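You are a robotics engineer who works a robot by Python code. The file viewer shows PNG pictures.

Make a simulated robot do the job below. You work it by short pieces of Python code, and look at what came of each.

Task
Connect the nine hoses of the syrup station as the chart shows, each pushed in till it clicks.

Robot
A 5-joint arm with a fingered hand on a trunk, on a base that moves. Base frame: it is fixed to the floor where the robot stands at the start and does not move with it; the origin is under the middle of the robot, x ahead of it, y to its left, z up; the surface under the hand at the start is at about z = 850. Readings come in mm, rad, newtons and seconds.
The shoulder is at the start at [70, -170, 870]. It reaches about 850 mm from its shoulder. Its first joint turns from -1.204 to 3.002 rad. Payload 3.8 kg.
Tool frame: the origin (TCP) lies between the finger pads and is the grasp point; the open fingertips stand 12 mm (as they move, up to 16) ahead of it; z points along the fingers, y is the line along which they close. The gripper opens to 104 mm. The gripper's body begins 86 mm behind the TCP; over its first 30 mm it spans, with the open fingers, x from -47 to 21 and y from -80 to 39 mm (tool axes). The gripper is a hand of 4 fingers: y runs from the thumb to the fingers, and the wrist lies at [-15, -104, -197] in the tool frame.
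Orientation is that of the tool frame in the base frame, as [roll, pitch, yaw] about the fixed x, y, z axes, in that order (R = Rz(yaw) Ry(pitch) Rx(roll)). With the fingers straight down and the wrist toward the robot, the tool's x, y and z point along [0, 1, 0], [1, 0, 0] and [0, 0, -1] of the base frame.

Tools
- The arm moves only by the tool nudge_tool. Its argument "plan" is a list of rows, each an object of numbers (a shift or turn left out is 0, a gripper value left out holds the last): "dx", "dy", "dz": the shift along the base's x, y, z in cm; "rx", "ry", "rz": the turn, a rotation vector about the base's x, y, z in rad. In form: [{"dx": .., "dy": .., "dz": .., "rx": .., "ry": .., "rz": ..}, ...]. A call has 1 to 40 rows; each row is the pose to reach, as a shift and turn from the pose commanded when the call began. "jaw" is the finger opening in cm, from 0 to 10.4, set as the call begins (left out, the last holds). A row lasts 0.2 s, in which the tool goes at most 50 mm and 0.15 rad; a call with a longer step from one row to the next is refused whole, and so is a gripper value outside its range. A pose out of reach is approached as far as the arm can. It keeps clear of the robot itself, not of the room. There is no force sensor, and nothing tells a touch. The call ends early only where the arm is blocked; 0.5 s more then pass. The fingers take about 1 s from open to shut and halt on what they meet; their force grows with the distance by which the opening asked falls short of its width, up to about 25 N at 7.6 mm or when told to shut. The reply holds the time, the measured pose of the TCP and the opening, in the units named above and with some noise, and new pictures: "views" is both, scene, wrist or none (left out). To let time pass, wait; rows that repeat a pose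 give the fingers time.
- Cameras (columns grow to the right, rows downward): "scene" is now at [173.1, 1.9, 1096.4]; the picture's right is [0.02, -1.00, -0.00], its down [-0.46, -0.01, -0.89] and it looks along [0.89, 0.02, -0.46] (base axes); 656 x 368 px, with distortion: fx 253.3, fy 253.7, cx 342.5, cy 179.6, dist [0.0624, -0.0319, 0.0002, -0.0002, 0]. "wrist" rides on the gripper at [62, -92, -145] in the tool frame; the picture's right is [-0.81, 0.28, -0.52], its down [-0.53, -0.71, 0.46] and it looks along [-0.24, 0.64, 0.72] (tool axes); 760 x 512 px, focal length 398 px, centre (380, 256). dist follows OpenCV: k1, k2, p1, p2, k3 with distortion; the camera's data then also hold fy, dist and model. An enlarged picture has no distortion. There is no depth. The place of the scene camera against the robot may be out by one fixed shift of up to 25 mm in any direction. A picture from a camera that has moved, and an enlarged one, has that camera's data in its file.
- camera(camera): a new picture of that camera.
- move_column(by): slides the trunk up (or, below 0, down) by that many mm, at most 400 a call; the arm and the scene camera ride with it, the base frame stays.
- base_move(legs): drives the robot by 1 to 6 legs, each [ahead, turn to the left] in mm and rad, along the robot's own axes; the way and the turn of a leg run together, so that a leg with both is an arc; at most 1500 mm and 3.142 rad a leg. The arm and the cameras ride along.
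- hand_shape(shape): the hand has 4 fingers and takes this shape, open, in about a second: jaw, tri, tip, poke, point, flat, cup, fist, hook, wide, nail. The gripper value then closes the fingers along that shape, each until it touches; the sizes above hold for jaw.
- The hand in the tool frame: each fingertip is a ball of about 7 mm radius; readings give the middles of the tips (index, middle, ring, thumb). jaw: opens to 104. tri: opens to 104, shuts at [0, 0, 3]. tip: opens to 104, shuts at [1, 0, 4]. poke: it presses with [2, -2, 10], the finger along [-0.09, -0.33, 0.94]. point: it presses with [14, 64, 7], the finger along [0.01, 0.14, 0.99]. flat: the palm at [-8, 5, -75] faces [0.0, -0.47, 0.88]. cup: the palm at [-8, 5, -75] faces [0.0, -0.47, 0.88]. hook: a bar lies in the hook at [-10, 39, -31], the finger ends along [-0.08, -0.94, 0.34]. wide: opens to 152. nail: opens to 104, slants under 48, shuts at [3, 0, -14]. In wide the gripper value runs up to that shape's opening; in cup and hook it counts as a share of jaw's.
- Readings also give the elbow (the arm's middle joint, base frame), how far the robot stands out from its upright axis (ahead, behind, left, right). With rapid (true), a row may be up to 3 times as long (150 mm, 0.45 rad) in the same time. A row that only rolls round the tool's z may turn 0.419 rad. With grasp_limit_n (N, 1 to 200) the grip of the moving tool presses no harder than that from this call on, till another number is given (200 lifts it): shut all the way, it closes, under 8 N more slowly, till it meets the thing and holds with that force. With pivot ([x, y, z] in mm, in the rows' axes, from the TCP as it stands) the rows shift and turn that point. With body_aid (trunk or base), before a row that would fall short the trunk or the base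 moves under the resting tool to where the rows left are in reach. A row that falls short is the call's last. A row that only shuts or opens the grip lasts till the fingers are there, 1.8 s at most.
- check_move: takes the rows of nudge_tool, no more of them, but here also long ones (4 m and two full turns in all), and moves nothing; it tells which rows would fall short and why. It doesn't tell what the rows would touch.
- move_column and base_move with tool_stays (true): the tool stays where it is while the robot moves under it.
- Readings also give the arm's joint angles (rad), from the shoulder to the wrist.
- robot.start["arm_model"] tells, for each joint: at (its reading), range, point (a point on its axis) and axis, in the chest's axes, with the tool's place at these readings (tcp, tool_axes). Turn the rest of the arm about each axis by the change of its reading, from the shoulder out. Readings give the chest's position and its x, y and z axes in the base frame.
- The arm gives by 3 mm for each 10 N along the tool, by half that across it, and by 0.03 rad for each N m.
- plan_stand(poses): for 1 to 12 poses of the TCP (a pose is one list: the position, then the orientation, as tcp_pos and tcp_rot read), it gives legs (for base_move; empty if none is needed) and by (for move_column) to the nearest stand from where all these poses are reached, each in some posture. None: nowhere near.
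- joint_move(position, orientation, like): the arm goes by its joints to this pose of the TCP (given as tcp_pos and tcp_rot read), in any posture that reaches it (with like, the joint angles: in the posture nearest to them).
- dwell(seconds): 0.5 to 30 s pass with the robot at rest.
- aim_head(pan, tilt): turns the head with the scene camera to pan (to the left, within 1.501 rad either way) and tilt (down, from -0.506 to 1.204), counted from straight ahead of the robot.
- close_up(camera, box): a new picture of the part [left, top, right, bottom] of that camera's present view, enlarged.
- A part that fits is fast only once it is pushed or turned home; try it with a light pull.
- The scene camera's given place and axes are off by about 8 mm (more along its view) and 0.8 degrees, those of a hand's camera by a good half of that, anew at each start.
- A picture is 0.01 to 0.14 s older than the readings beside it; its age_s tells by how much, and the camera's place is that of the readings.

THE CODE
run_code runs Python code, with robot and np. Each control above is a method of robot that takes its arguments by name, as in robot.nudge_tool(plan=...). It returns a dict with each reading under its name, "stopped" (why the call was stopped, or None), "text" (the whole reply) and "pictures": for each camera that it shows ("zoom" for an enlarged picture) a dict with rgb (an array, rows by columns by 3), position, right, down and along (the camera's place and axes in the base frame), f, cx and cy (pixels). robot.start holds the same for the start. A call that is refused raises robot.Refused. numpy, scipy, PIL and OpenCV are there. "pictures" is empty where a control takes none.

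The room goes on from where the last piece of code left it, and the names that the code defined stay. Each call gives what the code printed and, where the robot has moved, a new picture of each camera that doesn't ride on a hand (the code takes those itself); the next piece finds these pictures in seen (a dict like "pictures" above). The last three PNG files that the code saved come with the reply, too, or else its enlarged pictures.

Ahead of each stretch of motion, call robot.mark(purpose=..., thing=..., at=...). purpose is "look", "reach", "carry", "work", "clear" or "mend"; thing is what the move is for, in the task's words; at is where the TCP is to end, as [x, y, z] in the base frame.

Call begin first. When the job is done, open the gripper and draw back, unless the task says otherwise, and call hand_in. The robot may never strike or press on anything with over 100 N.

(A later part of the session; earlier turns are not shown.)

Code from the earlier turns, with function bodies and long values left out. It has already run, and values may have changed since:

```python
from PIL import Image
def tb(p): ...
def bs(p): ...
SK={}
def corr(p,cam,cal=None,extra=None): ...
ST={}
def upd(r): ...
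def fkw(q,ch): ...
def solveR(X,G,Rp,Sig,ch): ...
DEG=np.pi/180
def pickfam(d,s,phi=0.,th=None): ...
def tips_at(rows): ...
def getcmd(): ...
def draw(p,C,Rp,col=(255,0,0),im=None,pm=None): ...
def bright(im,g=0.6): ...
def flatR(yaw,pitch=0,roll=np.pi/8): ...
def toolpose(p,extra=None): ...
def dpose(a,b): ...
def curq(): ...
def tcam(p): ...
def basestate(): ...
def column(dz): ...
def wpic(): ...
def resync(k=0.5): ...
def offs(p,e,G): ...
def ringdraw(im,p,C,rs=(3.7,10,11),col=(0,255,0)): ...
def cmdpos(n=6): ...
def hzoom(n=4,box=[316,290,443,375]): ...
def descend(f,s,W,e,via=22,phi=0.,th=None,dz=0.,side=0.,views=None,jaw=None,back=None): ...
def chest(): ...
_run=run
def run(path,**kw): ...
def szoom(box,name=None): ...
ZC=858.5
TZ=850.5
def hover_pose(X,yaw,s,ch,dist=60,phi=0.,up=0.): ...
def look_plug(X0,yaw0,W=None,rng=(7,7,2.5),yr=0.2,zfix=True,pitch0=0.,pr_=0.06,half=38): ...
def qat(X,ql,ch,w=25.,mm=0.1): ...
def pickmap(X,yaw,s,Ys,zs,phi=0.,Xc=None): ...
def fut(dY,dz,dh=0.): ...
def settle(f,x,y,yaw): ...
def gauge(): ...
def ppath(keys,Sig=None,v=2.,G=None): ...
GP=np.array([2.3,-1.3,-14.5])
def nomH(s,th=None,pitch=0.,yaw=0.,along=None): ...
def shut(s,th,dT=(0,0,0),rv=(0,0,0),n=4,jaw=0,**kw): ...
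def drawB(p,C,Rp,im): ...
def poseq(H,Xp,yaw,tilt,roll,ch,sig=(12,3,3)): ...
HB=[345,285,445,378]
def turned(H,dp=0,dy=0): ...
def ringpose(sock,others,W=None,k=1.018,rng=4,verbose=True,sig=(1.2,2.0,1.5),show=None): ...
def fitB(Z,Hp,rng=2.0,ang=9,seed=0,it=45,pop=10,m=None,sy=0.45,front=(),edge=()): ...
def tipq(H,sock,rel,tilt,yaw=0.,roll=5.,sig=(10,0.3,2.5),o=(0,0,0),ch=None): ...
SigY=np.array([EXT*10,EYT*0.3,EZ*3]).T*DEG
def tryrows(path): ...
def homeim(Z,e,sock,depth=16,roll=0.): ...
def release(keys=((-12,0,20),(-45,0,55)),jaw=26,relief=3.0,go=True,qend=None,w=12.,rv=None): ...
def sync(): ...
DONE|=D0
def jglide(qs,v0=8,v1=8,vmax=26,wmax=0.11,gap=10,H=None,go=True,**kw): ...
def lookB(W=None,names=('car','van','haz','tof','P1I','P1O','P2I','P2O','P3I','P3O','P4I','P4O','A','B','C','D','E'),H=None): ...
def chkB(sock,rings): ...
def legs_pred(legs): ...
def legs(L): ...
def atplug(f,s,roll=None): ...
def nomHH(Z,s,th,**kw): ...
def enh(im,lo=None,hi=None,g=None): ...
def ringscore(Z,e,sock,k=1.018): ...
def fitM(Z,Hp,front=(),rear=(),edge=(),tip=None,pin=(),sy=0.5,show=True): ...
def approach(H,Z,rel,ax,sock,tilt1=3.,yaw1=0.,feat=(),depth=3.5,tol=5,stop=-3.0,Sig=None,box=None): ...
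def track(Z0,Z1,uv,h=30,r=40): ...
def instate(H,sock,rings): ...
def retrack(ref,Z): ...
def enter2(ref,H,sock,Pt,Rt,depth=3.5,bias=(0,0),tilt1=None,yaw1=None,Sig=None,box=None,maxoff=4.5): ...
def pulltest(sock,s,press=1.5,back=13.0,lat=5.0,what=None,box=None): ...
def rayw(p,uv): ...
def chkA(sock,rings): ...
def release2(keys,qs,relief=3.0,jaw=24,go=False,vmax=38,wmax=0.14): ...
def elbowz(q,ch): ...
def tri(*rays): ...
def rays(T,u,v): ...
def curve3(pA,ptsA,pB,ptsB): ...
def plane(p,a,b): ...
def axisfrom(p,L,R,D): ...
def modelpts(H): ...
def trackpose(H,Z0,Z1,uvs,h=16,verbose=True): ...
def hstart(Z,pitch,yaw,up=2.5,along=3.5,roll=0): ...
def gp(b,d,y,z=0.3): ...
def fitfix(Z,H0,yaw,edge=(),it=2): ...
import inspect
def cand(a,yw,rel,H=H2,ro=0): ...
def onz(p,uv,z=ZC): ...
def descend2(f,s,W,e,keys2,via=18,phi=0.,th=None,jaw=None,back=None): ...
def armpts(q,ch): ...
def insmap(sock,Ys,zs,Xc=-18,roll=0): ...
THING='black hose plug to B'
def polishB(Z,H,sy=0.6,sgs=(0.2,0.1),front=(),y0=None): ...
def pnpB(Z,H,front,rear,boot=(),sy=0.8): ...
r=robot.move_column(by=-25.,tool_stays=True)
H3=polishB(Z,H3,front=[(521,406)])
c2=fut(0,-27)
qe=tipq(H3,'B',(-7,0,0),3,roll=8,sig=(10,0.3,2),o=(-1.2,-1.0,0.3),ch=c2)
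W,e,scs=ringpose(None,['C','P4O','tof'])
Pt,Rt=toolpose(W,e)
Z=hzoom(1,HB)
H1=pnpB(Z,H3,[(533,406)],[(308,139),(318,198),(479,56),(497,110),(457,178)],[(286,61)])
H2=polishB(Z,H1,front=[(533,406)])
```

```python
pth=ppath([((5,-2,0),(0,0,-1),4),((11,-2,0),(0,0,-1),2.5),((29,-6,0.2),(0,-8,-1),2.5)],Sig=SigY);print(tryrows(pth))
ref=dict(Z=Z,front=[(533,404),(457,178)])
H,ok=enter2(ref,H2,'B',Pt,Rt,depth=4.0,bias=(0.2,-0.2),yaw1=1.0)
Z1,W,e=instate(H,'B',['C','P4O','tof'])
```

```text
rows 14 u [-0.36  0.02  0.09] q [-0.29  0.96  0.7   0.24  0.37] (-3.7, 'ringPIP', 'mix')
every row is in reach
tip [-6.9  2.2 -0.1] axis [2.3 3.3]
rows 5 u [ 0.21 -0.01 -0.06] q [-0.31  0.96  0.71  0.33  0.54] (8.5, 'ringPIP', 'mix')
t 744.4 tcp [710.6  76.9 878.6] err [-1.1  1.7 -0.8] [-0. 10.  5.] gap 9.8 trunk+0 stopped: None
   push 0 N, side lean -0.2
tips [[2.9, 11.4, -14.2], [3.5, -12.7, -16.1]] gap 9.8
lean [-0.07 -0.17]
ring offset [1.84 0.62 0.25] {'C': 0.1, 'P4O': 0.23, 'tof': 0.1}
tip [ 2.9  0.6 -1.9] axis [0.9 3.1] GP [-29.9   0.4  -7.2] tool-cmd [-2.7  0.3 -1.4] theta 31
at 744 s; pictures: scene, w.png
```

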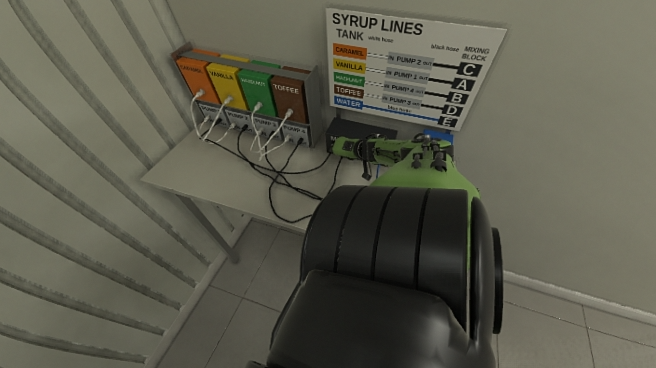

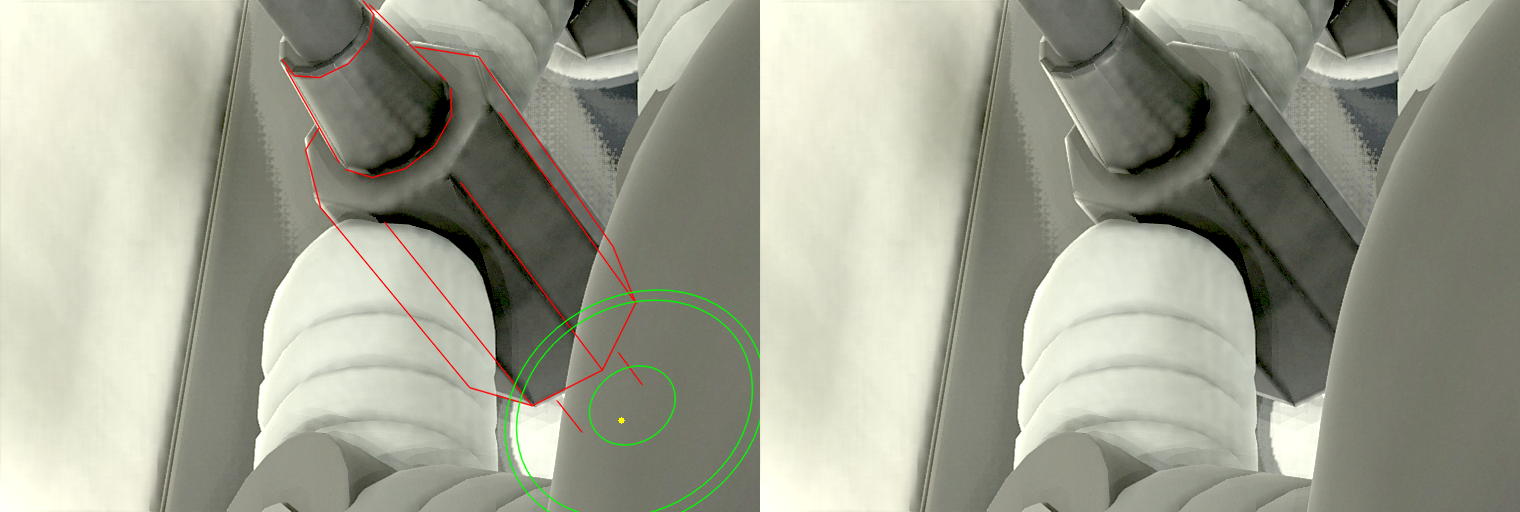

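```python
run(ppath([((2.5,-0.3,1.8),(0,-2,0),2.5),((8,-1.0,2.3),(0,-5,0),2.5),((19,-4.0,2.3),(0,-9.5,0),2.5)],Sig=SigY));gauge();chkB('B',['C','P4O','tof'])
```

```text
rows 10 u [-0.86  0.03  0.16] q [-0.33  0.98  0.78  0.16  0.37] (-3.5, 'ringPIP', 'mix')
t 746.7 tcp [724.1  73.1 883.5] err [-8.2  3.3  0.5] [5. 0. 8.] gap 10.2 trunk+0 stopped: None
   push 14 N, side lean 0.8
tips [[2.9, 11.4, -14.2], [3.2, -12.2, -15.4]] gap 10.2
ring offset [ 0.84  0.73 -0.85] {'P4O': 0.23, 'tof': 0.02}
GP [-16.1  -0.7  -3.4] tool-cmd [-7.7  3.3  0.2]
at 747 s; pictures: scene, w.png
```

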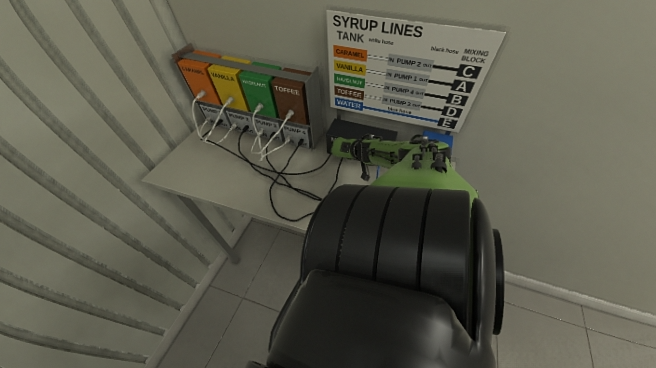

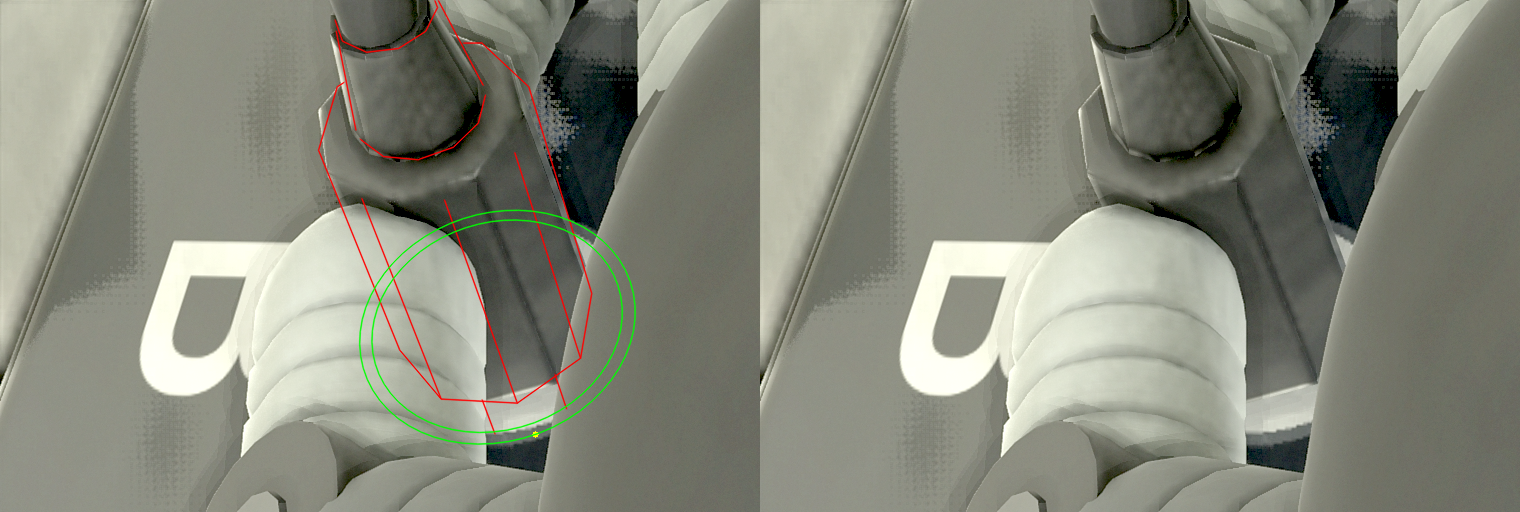

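```python
pulltest('B',-1,press=2.5,back=14.0,lat=4.5)
```

```text
rows 2 u [ 0.15 -0.01 -0.03] q [-0.28  0.96  0.71  0.22  0.34] (-6.0, 'ringPIP', 'mix')
t 747.3 tcp [727.2  74.8 881.9] err [-7.6  4.7 -1.1] [  1. -13.  12.] gap 10.3 trunk+0 stopped: None
   push 35 N, side lean -0.2
rows 4 u [-0.26  0.01  0.04] q [-0.35  0.98  0.84  0.1   0.36] (-2.5, 'ringPIP', 'mix')
t 748.4 tcp [723.   71.9 883.2] err [ 2.2 -2.3  0.3] [-3.  3.  1.] gap 8.9 trunk+0 stopped: None
   push -10 N, side lean 0.2
tips [[3.3, 10.1, -14.1], [2.6, -11.7, -15.3]] gap 8.9
at 748 s; pictures: scene, z.png
```

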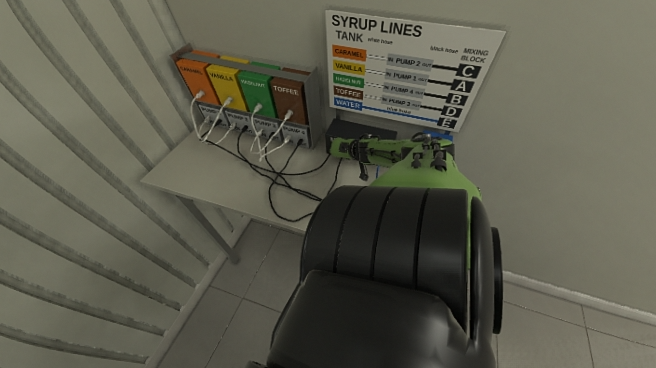

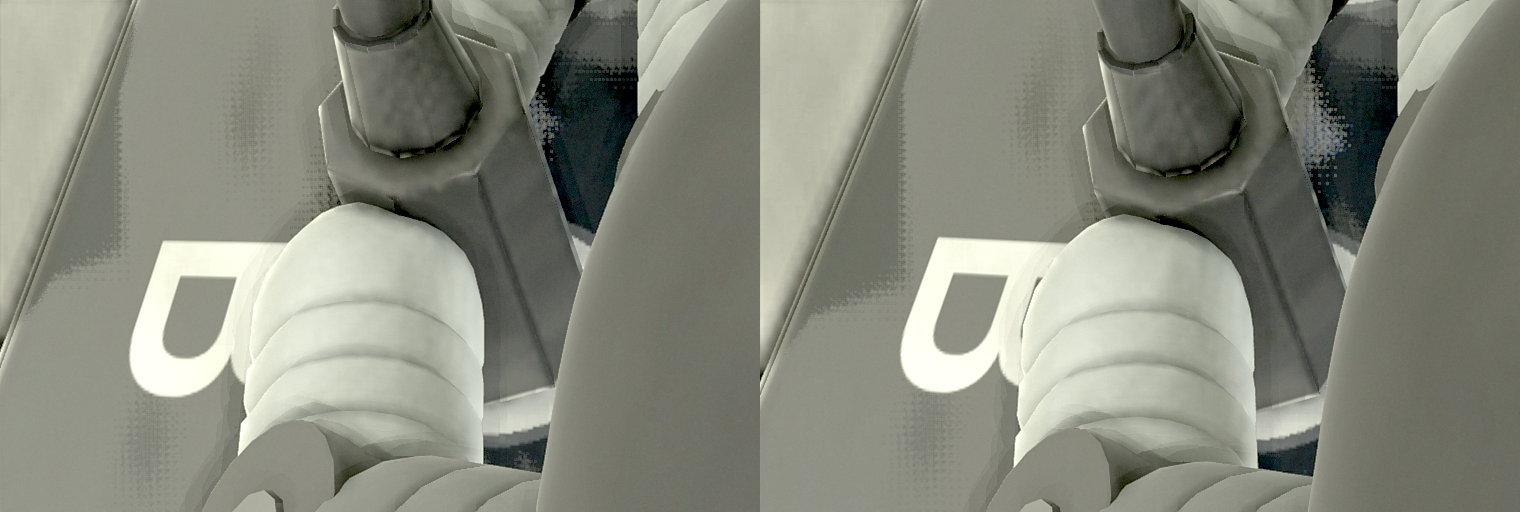

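```python
DONE.add('B');ch=chest();q0=curq()
c2=fut(0,1440-ch[0][2]);hv,fin=hover_pose((531,-142),-92*DEG,-1,c2,dist=0,up=95,phi=2.3*DEG);qe=hv['q'];print(q0.round(2),qe.round(2),fin['q'].round(2),tb(fkw(qe,ch)[0]).round(0))
qe[3]=max(qe[3],-1.9)
v0=qat((696,66,922),q0+np.array([-0.18,0.12,0.28,-0.2,0.18]),ch);v1=qat((625,-10,948),q0*0.5+qe*0.5+np.array([-0.1,0.15,0.15,0,0]),ch)
pth=release2([np.array([-6,0,10])],[v0,v1,qe],relief=2.5)
```

```text
[-0.34  0.98  0.84  0.1   0.36] [-0.51  0.79  1.57 -1.95  1.29] [-0.49  0.69  1.37 -1.53  1.51] [ 534. -149.  911.]
rows 16 min clear (18.9, 'idxDIP', 'bootA') min margin 0.11
   [712.  72. 892.] [-0.33  0.97  0.82  0.11  0.35] theta 41 (-0.8, 'idxDIP', 'plugA')
   [709.  72. 897.] [-0.36  0.99  0.86  0.09  0.38] theta 40 (-0.9, 'idxDIP', 'plugA')
   [705.  70. 914.] [-0.48  1.07  0.99 -0.    0.47] theta 40 (11.6, 'idxDIP', 'plugA')
   [690.  66. 920.] [-0.58  1.12  1.14 -0.15  0.55] theta 40 (21.4, 'idxDIP', 'bootA')
   [668.  62. 914.] [-0.62  1.12  1.26 -0.3   0.59] theta 40 (18.9, 'idxDIP', 'bootA')
   [650.  57. 913.] [-0.64  1.12  1.36 -0.46  0.63] theta 40 (22.8, 'idxDIP', 'bootB')
   [636.  50. 915.] [-0.66  1.12  1.45 -0.61  0.65] theta 40 (30.4, 'idxDIP', 'bootB')
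   [626.  39. 920.] [-0.68  1.12  1.52 -0.77  0.68] theta 41 (38.3, 'idxDIP', 'bootB')
   [621.  25. 928.] [-0.69  1.12  1.59 -0.92  0.71] theta 41 (45.0, 'idxDIP', 'bootB')
   [621.   7. 938.] [-0.7   1.12  1.63 -1.08  0.74] theta 40 (54.1, 'idxDIP', 'bootB')
   [628. -14. 949.] [-0.7   1.12  1.64 -1.22  0.79] theta 39 (67.7, 'idxPIP', 'bootB')
   [630. -35. 954.] [-0.69  1.1   1.64 -1.34  0.85] theta 36 (74.4, 'idxDIP', 'bootE')
   [624. -54. 954.] [-0.67  1.07  1.63 -1.44  0.91] theta 31 (62.4, 'idxDIP', 'bootE')
   [613. -72. 949.] [-0.65  1.02  1.63 -1.54  0.97] theta 27 (55.6, 'idxDIP', 'bootE')
   [599. -89. 942.] [-0.62  0.97  1.62 -1.63  1.04] theta 22 (56.8, 'idxDIP', 'bootE')
   [ 581. -103.  933.] [-0.59  0.92  1.61 -1.72  1.12] theta 16 (65.8, 'idxDIP', 'bootE')
   [ 561. -116.  923.] [-0.55  0.86  1.6  -1.8   1.19] theta 11 (66.4, 'thDist', 'table')
   [ 539. -126.  913.] [-0.52  0.8   1.58 -1.88  1.27] theta 6 (55.5, 'thDist', 'table')
   [ 534. -128.  910.] [-0.51  0.79  1.57 -1.9   1.29] theta 5 (52.8, 'thDist', 'table')
every row is in reach
at 748 s; pictures: scene
```

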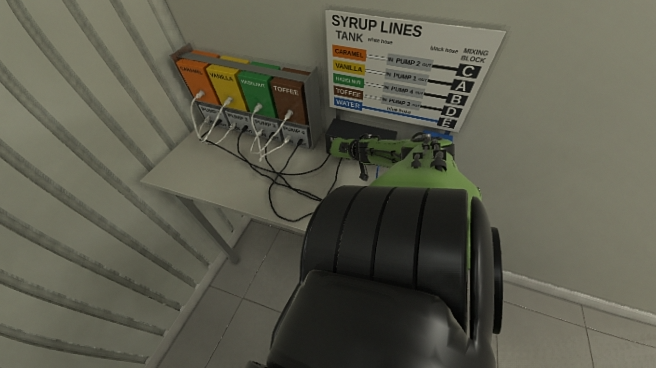

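```python
vm=qat((658,35,942),np.array([-0.7,1.17,1.42,-0.6,0.72]),ch);v0=qat((699,67,920),np.array([-0.54,1.11,1.06,-0.08,0.52]),ch);v1=qat((600,-45,945),np.array([-0.68,1.08,1.66,-1.35,0.95]),ch)
pth=release2([np.array([-6,0,10])],[v0,vm,v1,qe],relief=2.5,jaw=22)
robot.mark(purpose='clear',thing='black hose plug in B',at=[float(v) for v in pth[-1]['P']])
run(pth,jaw=22);THING='black hose plug to C'
W=wpic();p0=corr(W,'wrist');im=enh(W['rgb']);draw(p0,bs([531,-142,ZC]),flatR(-92*DEG),im=im);Image.fromarray(im).save('w.png')
```

```text
rows 16 min clear (24.4, 'idxDIP', 'bootB') min margin 0.11
   [712.  72. 892.] [-0.33  0.97  0.82  0.11  0.35] theta 41 (0.2, 'idxDIP', 'plugA')
   [709.  72. 897.] [-0.36  0.99  0.86  0.09  0.38] theta 40 (-0.0, 'idxDIP', 'plugA')
   [704.  69. 913.] [-0.48  1.07  1.   -0.    0.48] theta 40 (11.7, 'idxDIP', 'plugA')
   [693.  65. 923.] [-0.59  1.14  1.15 -0.15  0.55] theta 41 (24.5, 'idxDIP', 'plugA')
   [681.  56. 928.] [-0.68  1.19  1.26 -0.3   0.6 ] theta 42 (24.4, 'idxDIP', 'bootB')
   [671.  46. 932.] [-0.73  1.22  1.36 -0.45  0.64] theta 44 (24.7, 'idxDIP', 'bootB')
   [662.  38. 938.] [-0.77  1.24  1.45 -0.61  0.68] theta 45 (30.1, 'idxDIP', 'bootB')
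   [654.  32. 944.] [-0.77  1.24  1.52 -0.76  0.73] theta 45 (37.9, 'idxDIP', 'bootB')
   [641.  21. 946.] [-0.77  1.22  1.58 -0.91  0.78] theta 44 (46.0, 'idxDIP', 'bootB')
   [627.   6. 946.] [-0.75  1.18  1.64 -1.06  0.82] theta 41 (58.2, 'idxDIP', 'bootB')
   [613. -14. 946.] [-0.74  1.13  1.69 -1.21  0.87] theta 38 (75.1, 'idxDIP', 'bootB')
   [603. -35. 945.] [-0.72  1.09  1.71 -1.34  0.92] theta 34 (80.7, 'idxDIP', 'bootE')
   [597. -56. 944.] [-0.7   1.05  1.71 -1.46  0.97] theta 30 (70.4, 'idxDIP', 'bootE')
   [589. -74. 942.] [-0.68  1.01  1.7  -1.56  1.03] theta 26 (66.9, 'idxDIP', 'bootE')
   [580. -89. 937.] [-0.64  0.96  1.68 -1.65  1.08] theta 21 (69.7, 'idxDIP', 'bootE')
   [ 568. -102.  931.] [-0.61  0.91  1.66 -1.73  1.14] theta 16 (75.8, 'thDist', 'table')
   [ 554. -114.  923.] [-0.56  0.86  1.63 -1.81  1.21] theta 11 (66.7, 'thDist', 'table')
   [ 539. -125.  913.] [-0.52  0.8   1.58 -1.88  1.27] theta 7 (56.1, 'thDist', 'table')
   [ 534. -128.  910.] [-0.51  0.79  1.57 -1.9   1.29] theta 5 (52.8, 'thDist', 'table')
every row is in reach
t 753.0 tcp [ 535.4 -140.1  904. ] err [-0.8  0.7  0.5] [-4. -1.  2.] gap 22.4 trunk+0 stopped: None
   push -0 N, side lean -0.1
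at 753 s; pictures: scene, w.png
```

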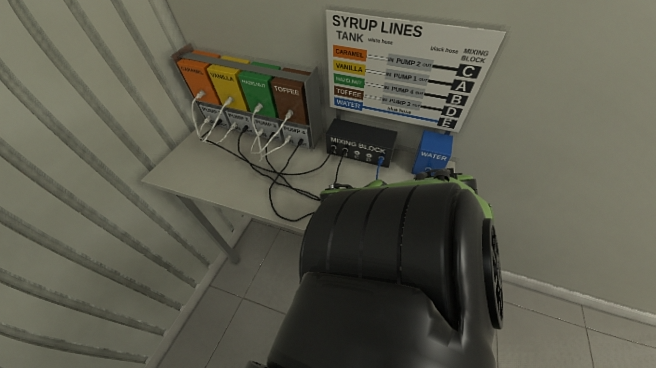

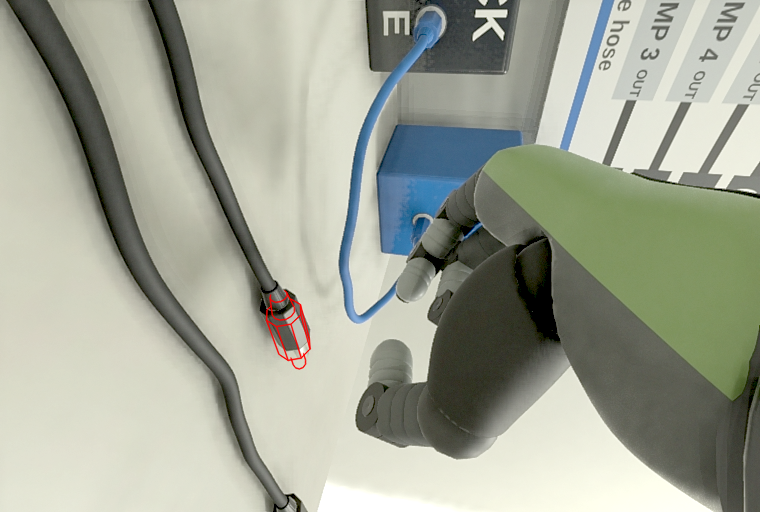

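```python
f=look_plug((531,-138),-88*DEG,W=W,half=40)
C=tb(f['C']);print(C.round(1),f['yaw']/DEG,f['e'].round(1),tb(offs(f['W'],f['e'],GP)[0]).round(1))
Image.fromarray(f['im']).save('w.png')
pw=f['pw'];d=tb(f['R'][:,0]);l=np.cross([0,0,1],d)
for uv in [(100,160),(135,260),(180,325),(225,372),(245,440)]:
    X=onz(pw,uv,TZ+3.5);print(X.round(0),'along %.0f left %.0f'%((X-C)@d,(X-C)@l))
print(basestate())
pickmap(C,f['yaw'],-1,(-275,-245,basestate()[1]),range(1380,1461,10),2.3*DEG)
He=nomH(-1,35.6*DEG,pitch=-8,yaw=2,along=4);Hf=nomH(-1,35.6*DEG,pitch=4,along=2)
insmap('C',(-275,-245,-215),range(1380,1461,10))
```

```text
W183 
W183 rings 0 extra [-0.2 -0.4  0.7 -0.4  0.3  0.2] cost 0.0
plug at [ 530.1 -134.   859.5] yaw -89.1 pitch 5.2 roll 27.7 score 1.39
[ 530.1 -134.   859.5] -89.10779031571323 [-0.2 -0.4  0.7 -0.4  0.3  0.2] [-0.2  0.4  0.1]
[495. -34. 854.] along -101 left -33
[489. -57. 854.] along -77 left -40
[489. -84. 854.] along -51 left -40
[ 494. -119.  854.] along -16 left -36
[ 485. -157.  854.] along 22 left -45
(np.float64(-17.229056593850885), np.float64(-214.40326981854983), np.float64(0.0049367730522345))
      -275 -245 -214
 1380    .    .    .
 1390  4.3  9.7    .
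 1400  2.0  5.8    .
 1410  0.5  2.9  6.5
 1420  0.0  0.9  3.2
 1430  0.4  0.1  1.1
 1440  1.8  0.2  0.1
 1450  4.0  1.3  0.2
 1460  7.2  3.5  1.4
           -275      -245      -215
 1380   6/  4     1/ -1    -5/ -6  
 1390   7/  5     2/  0    -3/ -5  
 1400   9/  7     3/  1    -2/ -3  
 1410  10/  8     5/  3     0/ -2  
 1420  12/ 11     6/  4     1/ -1  
 1430         .   8/  7     3/  1  
 1440         .         .   5/  4  
 1450         .         .         .
 1460         .         .         .
at 753 s; pictures: w.png
```

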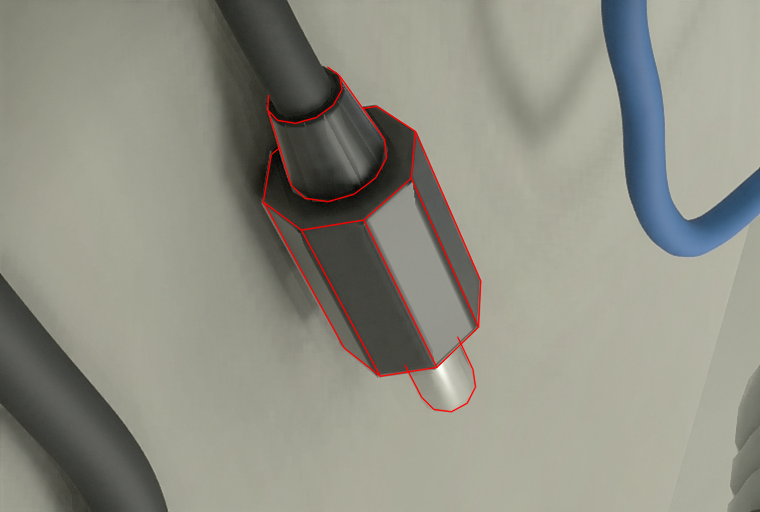

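```python
for z_ in (1422,1428,1434):
    c2=fut(0,z_-chest()[0][2]);print(z_)
    tipq(nomH(-1,35.6*DEG,pitch=5,along=4),'C',(25,-4,-2),0,roll=2,sig=(10,0.3,2),ch=c2)
    fam=pickfam(bs([np.cos(f['yaw']),np.sin(f['yaw']),0]),-1,2.3*DEG,37*DEG);q=solveR(bs([530,-128,ZC]),GP,*fam,c2);print('  pick',(q['u']*[3,1,1.5]).round(1),q['q'].round(2))
```

```text
1422
tip (25, -4, -2) roll -2 tilt -0.0 yaw 0.1 theta 41 [-0.4   0.97  0.78  0.11  0.37] m 0.74 (-4.8, 'ringPIP', 'mix')
  pick [-2.7  0.8  0.7] [-0.52  0.71  1.45 -1.59  1.47]
1428
tip (25, -4, -2) roll -1 tilt -0.0 yaw 0.1 theta 41 [-0.36  0.95  0.72  0.15  0.34] m 0.69 (-4.8, 'ringPIP', 'mix')
  pick [-1.8  0.5  0.5] [-0.51  0.71  1.43 -1.56  1.48]
1434
tip (25, -4, -2) roll -0 tilt -0.0 yaw 0.1 theta 41 [-0.32  0.92  0.66  0.19  0.31] m 0.63 (-4.8, 'ringPIP', 'mix')
  pick [-0.9  0.3  0.3] [-0.51  0.7   1.41 -1.54  1.48]
at 753 s; pictures: none, as the robot has not moved
```

```python
robot.mark(purpose='reach',thing=THING,at=[float(v) for v in bs([530,-138,ZC-11])])
column(1428-ST['CP'][2]);sync()
f1=look_plug((530,-134),-89*DEG,half=40,pitch0=0.05);print(tb(offs(f1['W'],f1['e'],GP)[0]).round(1))
Image.fromarray(f1['im']).save('z.png')
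C1=tb(f1['C']);settle(f1,C1[0],C1[1],(f1['yaw']+f['yaw'])/2)
if np.linalg.norm(C1[:2]-C[:2])<4:
    th,r=descend(f1,-1,f1['W'],f1['e'],via=20,phi=2.3*DEG,th=36*DEG,dz=1.0,jaw=24.5)
    W,e=atplug(f1,-1)
```

```text
t 753.8 chest z 1425.4 tcp [ 535.6 -139.4  927.9] tcp-cmd (array([0.5, 1.2, 1.2]), array([-1., -1.,  1.])) None
cmd drift [0.  0.4 1.3]
W184 
W184 rings 0 extra [ 0.2 -0.7  0.8 -0.1  0.4 -0.2] cost 0.0
plug at [ 529.4 -133.2  858.9] yaw -88.6 pitch 4.7 roll 28.4 score 1.58
[ 0.3  0.  -0. ]
theta 38.5 dev [-2.6  0.7  0.7] off [ 0.3  0.  -0. ] q [-0.52  0.71  1.45 -1.57  1.48]
rows 6 min clear (3.8, 'thDist', 'table') min margin 0.13
t 755.3 tcp [ 529.9 -136.2  848.8] err [-1.3  1.8 -0.9] [ 6. -1. -3.] gap 23.7 trunk+0 stopped: None
   push 5 N, side lean 0.2
W185 
W185 rings 0 extra [ 0.5 -1.3 -0.5 -0.3  0.5  0.2] cost 0.0
tips rel plug (along,left,z): [[-6.4, 20.0, 0.2], [-7.1, -19.1, -0.1]]
tips [[1.9, 19.8, -13.5], [1.8, -19.3, -15.6]] gap 23.7
at 755 s; pictures: scene, z.png, w.png
```

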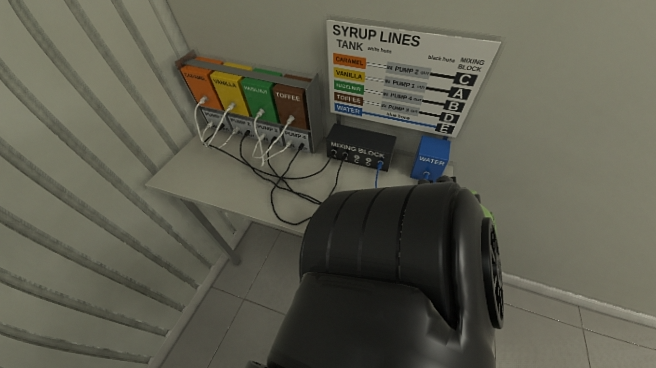

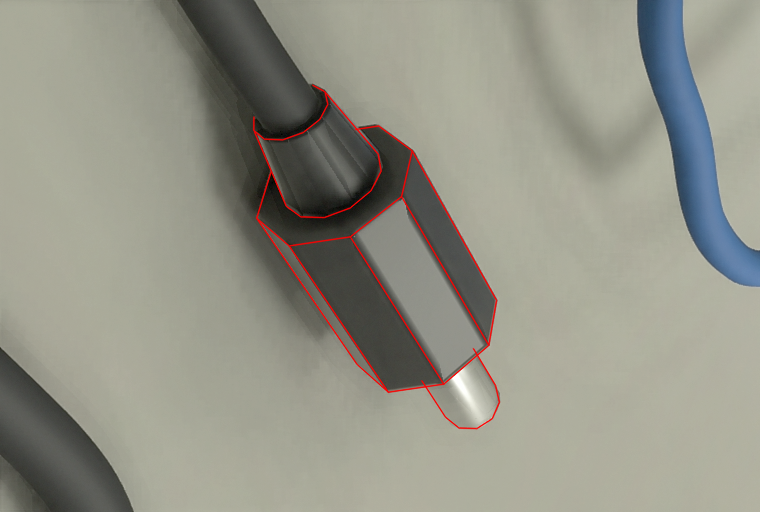

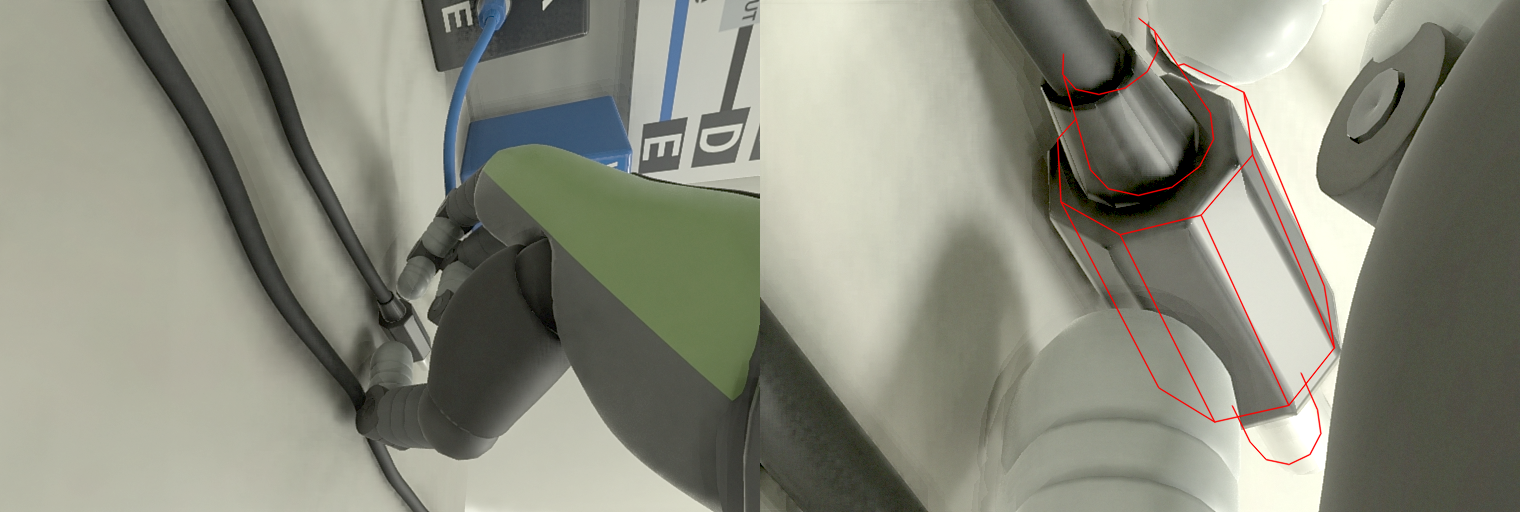

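```python
Z=shut(-1,th,dT=(0,0,0.3))
H0=fitB(Z,nomHH(Z,-1,th,pitch=-3,along=6),ang=8,rng=2.5,it=35)
Image.fromarray(np.hstack([H0['im'],enh(Z['rgb'])])).save('w.png')
```

```text
u [-0.2  0.   0. ]
t 756.5 tcp [ 530.  -139.3  850.1] err [-1.2 -1.3  0.1] [-1.  2. -6.] gap 9.3 trunk+0 stopped: None
   push 4 N, side lean -0.2
tips [[6.3, 10.9, -13.5], [1.1, -14.6, -15.0]] gap 9.3
others [(19.4, [-25.9, 0.8, 4.1]), (19.4, [-25.9, 0.8, 4.2]), (19.3, [-26.0, 0.8, 4.3]), (7.9, [-25.9, -0.4, 5.5])]
in hand: along,side,up [ 4.79 -0.15  0.86] pitch,yaw,roll [-4.2  4.4 -1.8] merit 19.4 tip [-25.9   0.8   4.1]
tips rel. plug (along, side, up): index [-6.6 12.9 -3.7] thumb [ -5.1 -12.8   0.7]
at 757 s; pictures: scene, w.png
```

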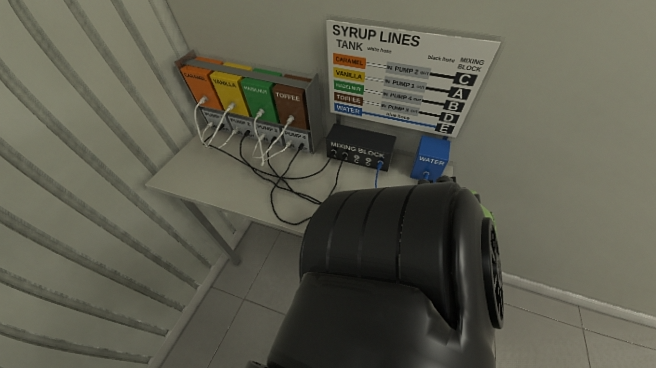

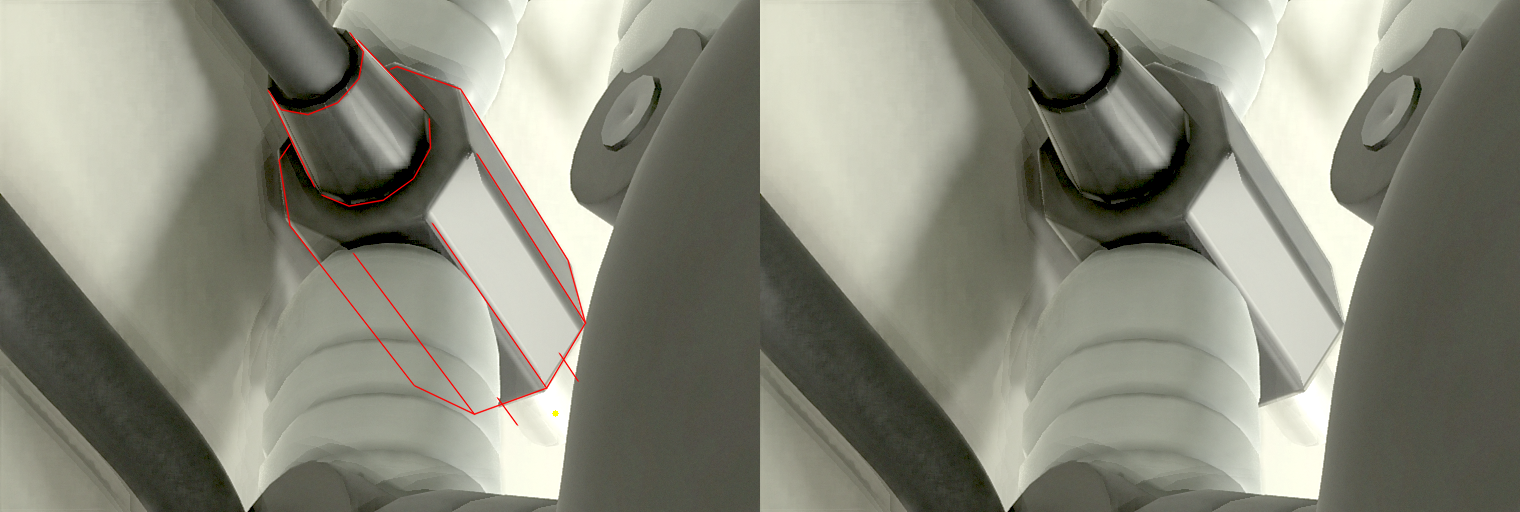

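```python
ch=chest();Hp=turned(H0,-3,0)
qe=tipq(Hp,'C',(-14,0,0),4,roll=3,sig=(10,0.3,2),o=(-1.0,-0.5,-0.2));qs=[]
for X_,yw,ro in (((532,-112,890),-80,2),((558,-45,918),-50,0),((620,10,912),-18,0)):
    q=poseq(H0,X_,yw,4,ro,ch,sig=(12,2,6));qs.append(q)
jglide([q['q'] for q in qs]+[qe['q']],go=False,H=H0,v0=10,v1=10,vmax=30,wmax=0.12)
```

```text
tip (-14, 0, 0) roll -3 tilt 4.0 yaw 0.0 theta 35 [-0.52  1.    1.02 -0.1   0.55] m 0.63 (8.6, 'idxPIP', 'bootB')
(532, -112, 890) roll 5 tilt 4 yaw -80 [-0.58  0.77  1.59 -1.62  1.49] m 0.39 (34.2, 'thDist', 'table')
(558, -45, 918) roll -3 tilt 4 yaw -50 [-0.66  0.94  1.69 -1.35  1.2 ] m 0.49 (65.1, 'thDist', 'table')
(620, 10, 912) roll -8 tilt 4 yaw -18 [-0.66  1.04  1.47 -0.78  0.82] m 0.49 (49.2, 'idxDIP', 'bootB')
rows 17 min clear (7.2, 'idxDIP', 'bootB') min margin 0.39
   [ 529. -125.  865.] [-0.53  0.72  1.47 -1.59  1.48] [ 0.11 -0.99  0.08]
   [ 540. -103.  901.] [-0.61  0.81  1.62 -1.6   1.46] [ 0.25 -0.97  0.07]
   [551. -75. 913.] [-0.65  0.88  1.67 -1.48  1.33] [ 0.46 -0.89  0.08]
   [558. -44. 918.] [-0.66  0.94  1.69 -1.34  1.19] [ 0.64 -0.76  0.07]
   [576. -12. 920.] [-0.66  0.99  1.65 -1.15  1.05] [ 0.8  -0.6   0.06]
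   [608.   7. 917.] [-0.66  1.03  1.53 -0.9   0.89] [ 0.91 -0.4   0.07]
   [635.  15. 905.] [-0.65  1.04  1.37 -0.6   0.74] [ 0.98 -0.2   0.05]
   [667.  27. 899.] [-0.58  1.02  1.17 -0.29  0.61] [ 1.   -0.06  0.03]
   [683.  27. 893.] [-0.52  1.    1.02 -0.1   0.55] [ 1.   -0.    0.02]
every row is in reach
at 757 s; pictures: scene
```

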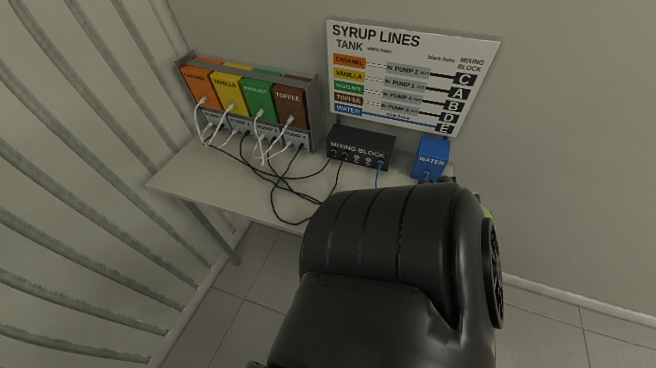

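```python
za=szoom([220,125,380,235])
robot.mark(purpose='carry',thing=THING,at=[float(v) for v in qe['P']])
jglide([q['q'] for q in qs]+[qe['q']],H=H0,v0=10,v1=10,vmax=30,wmax=0.12);gauge()
Z=hzoom(1,HB);W=wpic();p0=corr(W,'wrist');im=enh(W['rgb'])
for n in ('A','B','C','D','E'):
    if (SK[n]-p0['position'])@p0['along']>20:ringdraw(im,p0,SK[n],rs=(11,))
Image.fromarray(np.hstack([im,drawB(tcam(Z),H0['C'],H0['R'],enh(Z['rgb']))])).save('w.png')
zb=szoom([220,125,380,235]);Image.fromarray(np.hstack([bright(za['rgb'],0.7),bright(zb['rgb'],0.7)])).save('z.png')
```

```text
rows 17 min clear (7.2, 'idxDIP', 'bootB') min margin 0.39
t 760.4 tcp [691.8  26.7 883.9] err [-1.4  0.2  1.1] [ 4.  7. -4.] gap 7.7 trunk+0 stopped: None
   push 0 N, side lean 0.0
tips [[2.7, 11.0, -12.6], [2.5, -14.1, -14.7]] gap 7.7
at 760 s; pictures: scene, w.png, z.png
```

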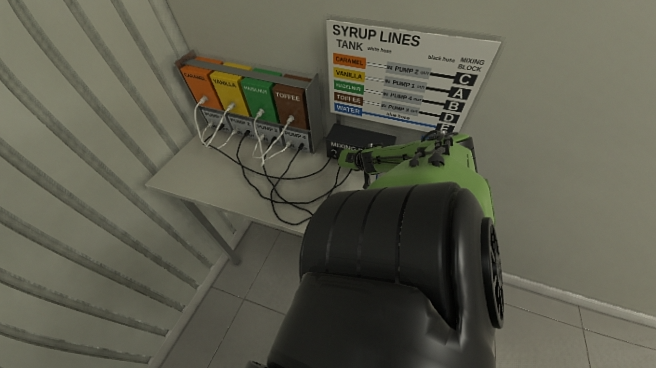

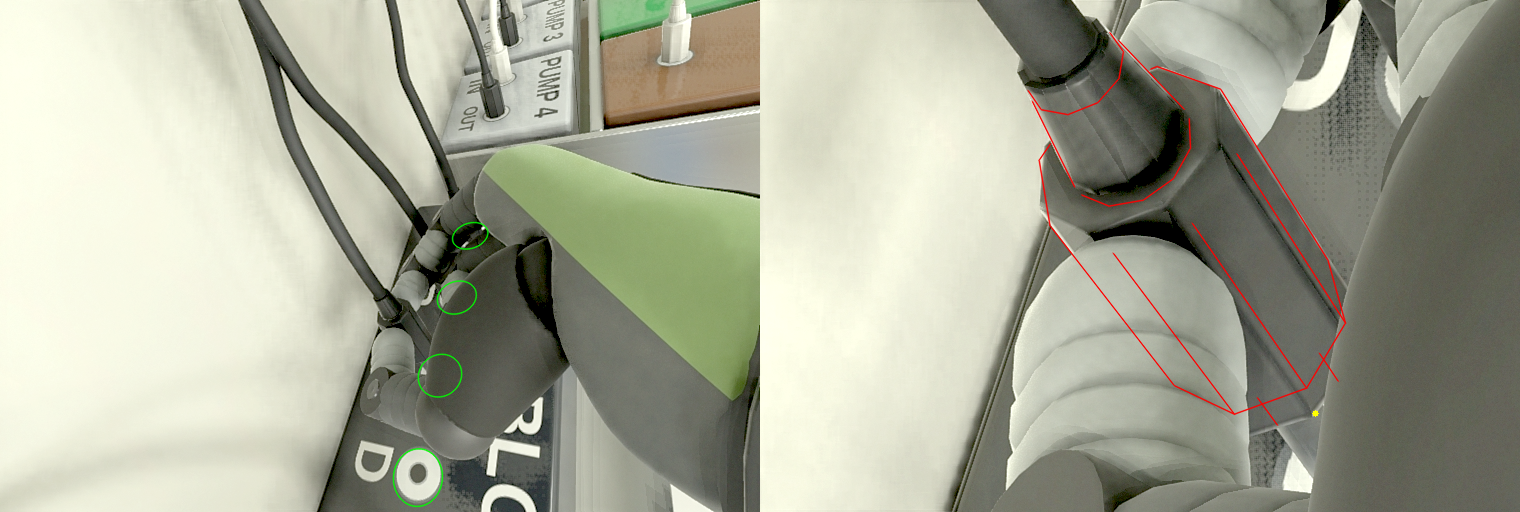

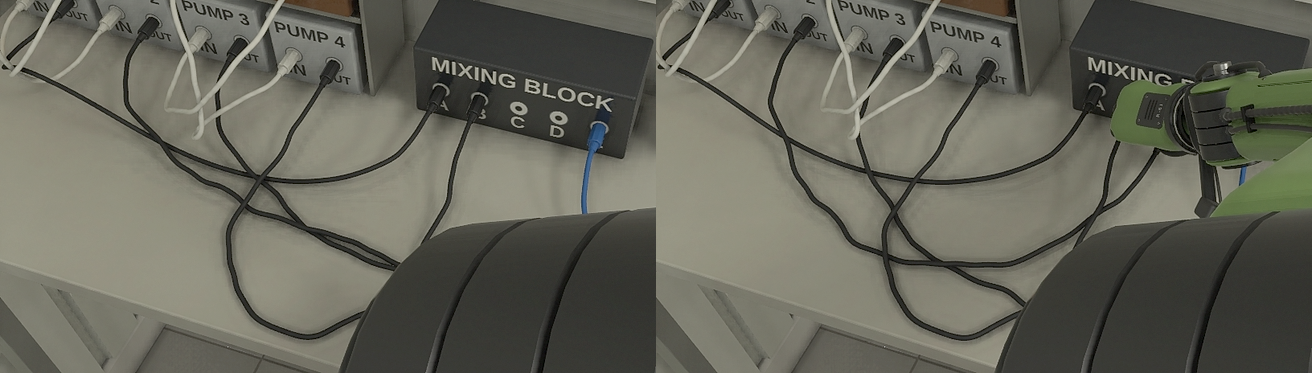

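```python
Z=hzoom(1,HB)
H1=fitB(Z,turned(H0,-2,-5),ang=8,rng=2.5,it=40,front=[(553,414)])
H2=polishB(Z,H1,front=[(553,414)])
W,e,scs=ringpose(None,['D','P4O','tof']);Pt,Rt=toolpose(W,e)
for H in (H1,H2):print('tip',tb(Pt+Rt@H['tip']-SK['C']).round(1),(np.arcsin(tb(Rt@H['e'])[1:])/DEG).round(1),tb(Pt-getcmd()[0]).round(1))
Image.fromarray(np.hstack([H2['im'],enh(Z['rgb'])])).save('w.png')
```

```text
others [(12.1, [-28.3, -3.4, 1.8]), (12.0, [-28.2, -3.3, 1.7]), (12.0, [-28.1, -3.5, 1.6]), (10.7, [-27.8, -3.0, 1.8])]
in hand: along,side,up [ 5.6  -0.58  1.14] pitch,yaw,roll [-10.3  -3.1   2.4] merit 12.1 tip [-28.3  -3.4   1.8]
tips rel. plug (along, side, up): index [-5.8 12.6 -1.9] thumb [ -5.3 -12.5  -0.2]
in hand: along,side,up [ 5.62 -0.57  1.14] pitch,yaw,roll [-10.3  -2.9   2.6] merit 12.1 tip [-28.3  -3.3   1.8]
tips rel. plug (along, side, up): index [-5.8 12.6 -1.9] thumb [ -5.4 -12.5  -0.1]
ring offset [ 0.86  1.27 -0.15] {'D': 0.22, 'P4O': 0.23, 'tof': 0.12}
tip [-14.2  -4.7   1.7] [-7.4  7.2] [-1.7 -1.  -0.3]
tip [-14.2  -4.6   1.7] [-7.2  7.2] [-1.7 -1.  -0.3]
at 760 s; pictures: w.png
```

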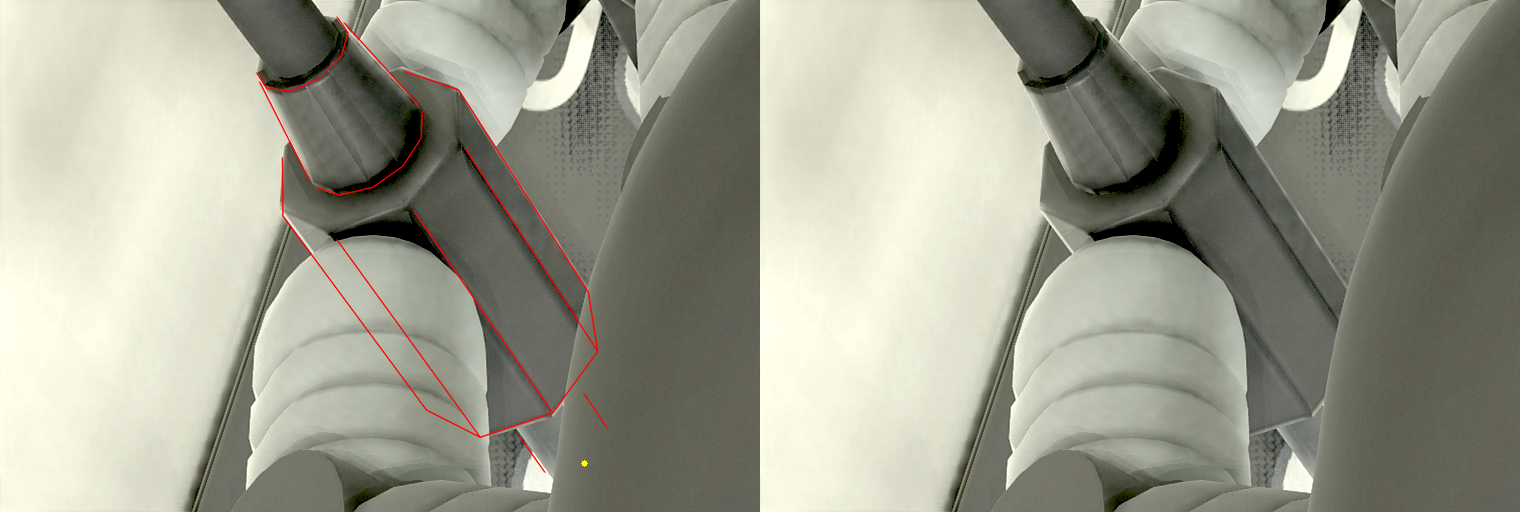

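```python
H=H2
pth=ppath([((5,3.8,-1.4),(0,2.5,4.5),4.0),((10,4.6,-1.7),(0,3.5,6),3.5)],G=H['tip'],Sig=SigY)
run(pth);gauge()
Z=hzoom(1,HB);H3=polishB(Z,H)
W,e,scs=ringpose(None,['D','P4O','tof']);Pt,Rt=toolpose(W,e)
for H_ in (H,H3):print('tip',tb(Pt+Rt@H_['tip']-SK['C']).round(1),(np.arcsin(tb(Rt@H_['e'])[1:])/DEG).round(1),tb(Pt-getcmd()[0]).round(1))
Image.fromarray(np.hstack([ringdraw(H3['im'].copy(),corr(Z,'wrist',extra=e),SK['C'],rs=(3.7,10.18,11.2)),enh(Z['rgb'])])).save('w.png')
```

```text
rows 5 u [ 0.7  -0.03 -0.09] q [-0.45  0.97  0.81  0.24  0.52] (7.7, 'idxDIP', 'bootB')
t 762.0 tcp [700.8  29.4 881.5] err [-1.1 -0.9 -1.5] [ 0.  3. -2.] gap 7.7 trunk+0 stopped: None
   push -1 N, side lean 0.1
tips [[2.7, 11.0, -12.6], [2.5, -14.1, -14.7]] gap 7.7
in hand: along,side,up [ 5.69 -0.63  1.09] pitch,yaw,roll [-10.4  -2.8   1.9] merit 12.9 tip [-28.4  -3.3   1.8]
tips rel. plug (along, side, up): index [-5.9 12.7 -1.8] thumb [ -5.5 -12.4  -0.1]
ring offset [-0.7  -0.07 -0.58] {'D': 0.2, 'P4O': 0.22, 'tof': 0.1}
tip [-4.2  0.5  0.6] [-1.9  3.6] [-1.7 -0.5  0.3]
tip [-4.1  0.5  0.5] [-1.8  3.7] [-1.7 -0.5  0.3]
at 762 s; pictures: scene, w.png
```

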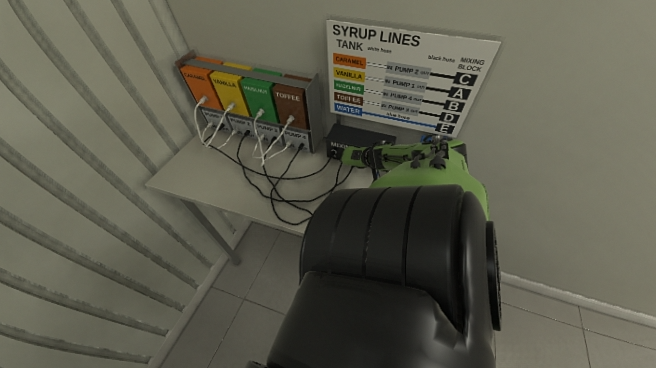

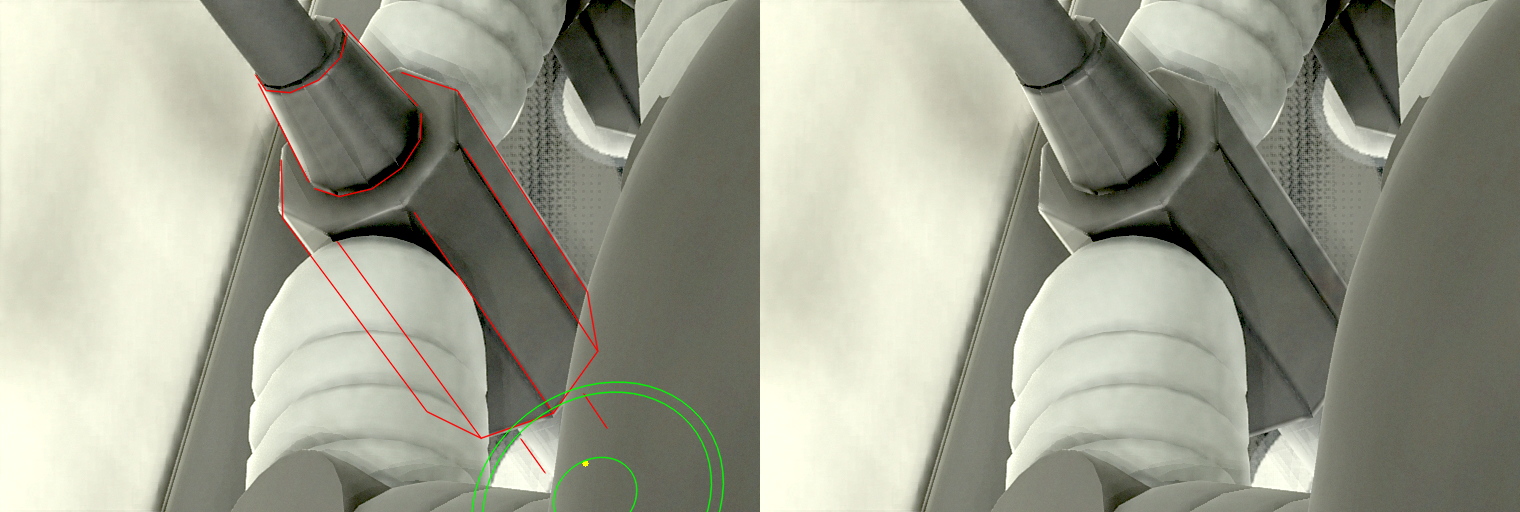

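```python
pth=ppath([((8.5,-0.5,-0.5),(0,0,0),2.5),((27,-5,1),(0,-8,0),2.5)],Sig=SigY);print(tryrows(pth))
ref=dict(Z=Z,front=[(553,412),(408,209)])
H,ok=enter2(ref,H3,'C',Pt,Rt,depth=4.5)
Z1,W,e=instate(H,'C',['D','P4O','tof'])
```

```text
rows 13 u [-0.42  0.02  0.08] q [-0.37  0.95  0.72  0.2   0.34] (-2.1, 'ringPIP', 'mix')
every row is in reach
tip [-4.1  0.5  0.5] axis [-1.8  3.7]
rows 4 u [ 0.27 -0.01 -0.06] q [-0.39  0.95  0.7   0.33  0.5 ] (6.3, 'idxDIP', 'plugB')
t 763.3 tcp [709.2  31.2 882.7] err [-1.4  0.7  0.1] [-5. -0.  0.] gap 7.7 trunk+0 stopped: None
   push 2 N, side lean 0.1
tips [[2.7, 11.0, -12.6], [2.5, -14.1, -14.7]] gap 7.7
lean [-0.32  0.1 ]
ring offset [1.19 1.32 0.56] {'D': 0.17, 'P4O': 0.23, 'tof': 0.1}
tip [ 4.9 -1.5 -0.5] axis [-2.1  4. ] GP [-29.8   0.1  -2.9] tool-cmd [-1.2 -2.1 -0.4] theta 32
at 764 s; pictures: scene, w.png
```

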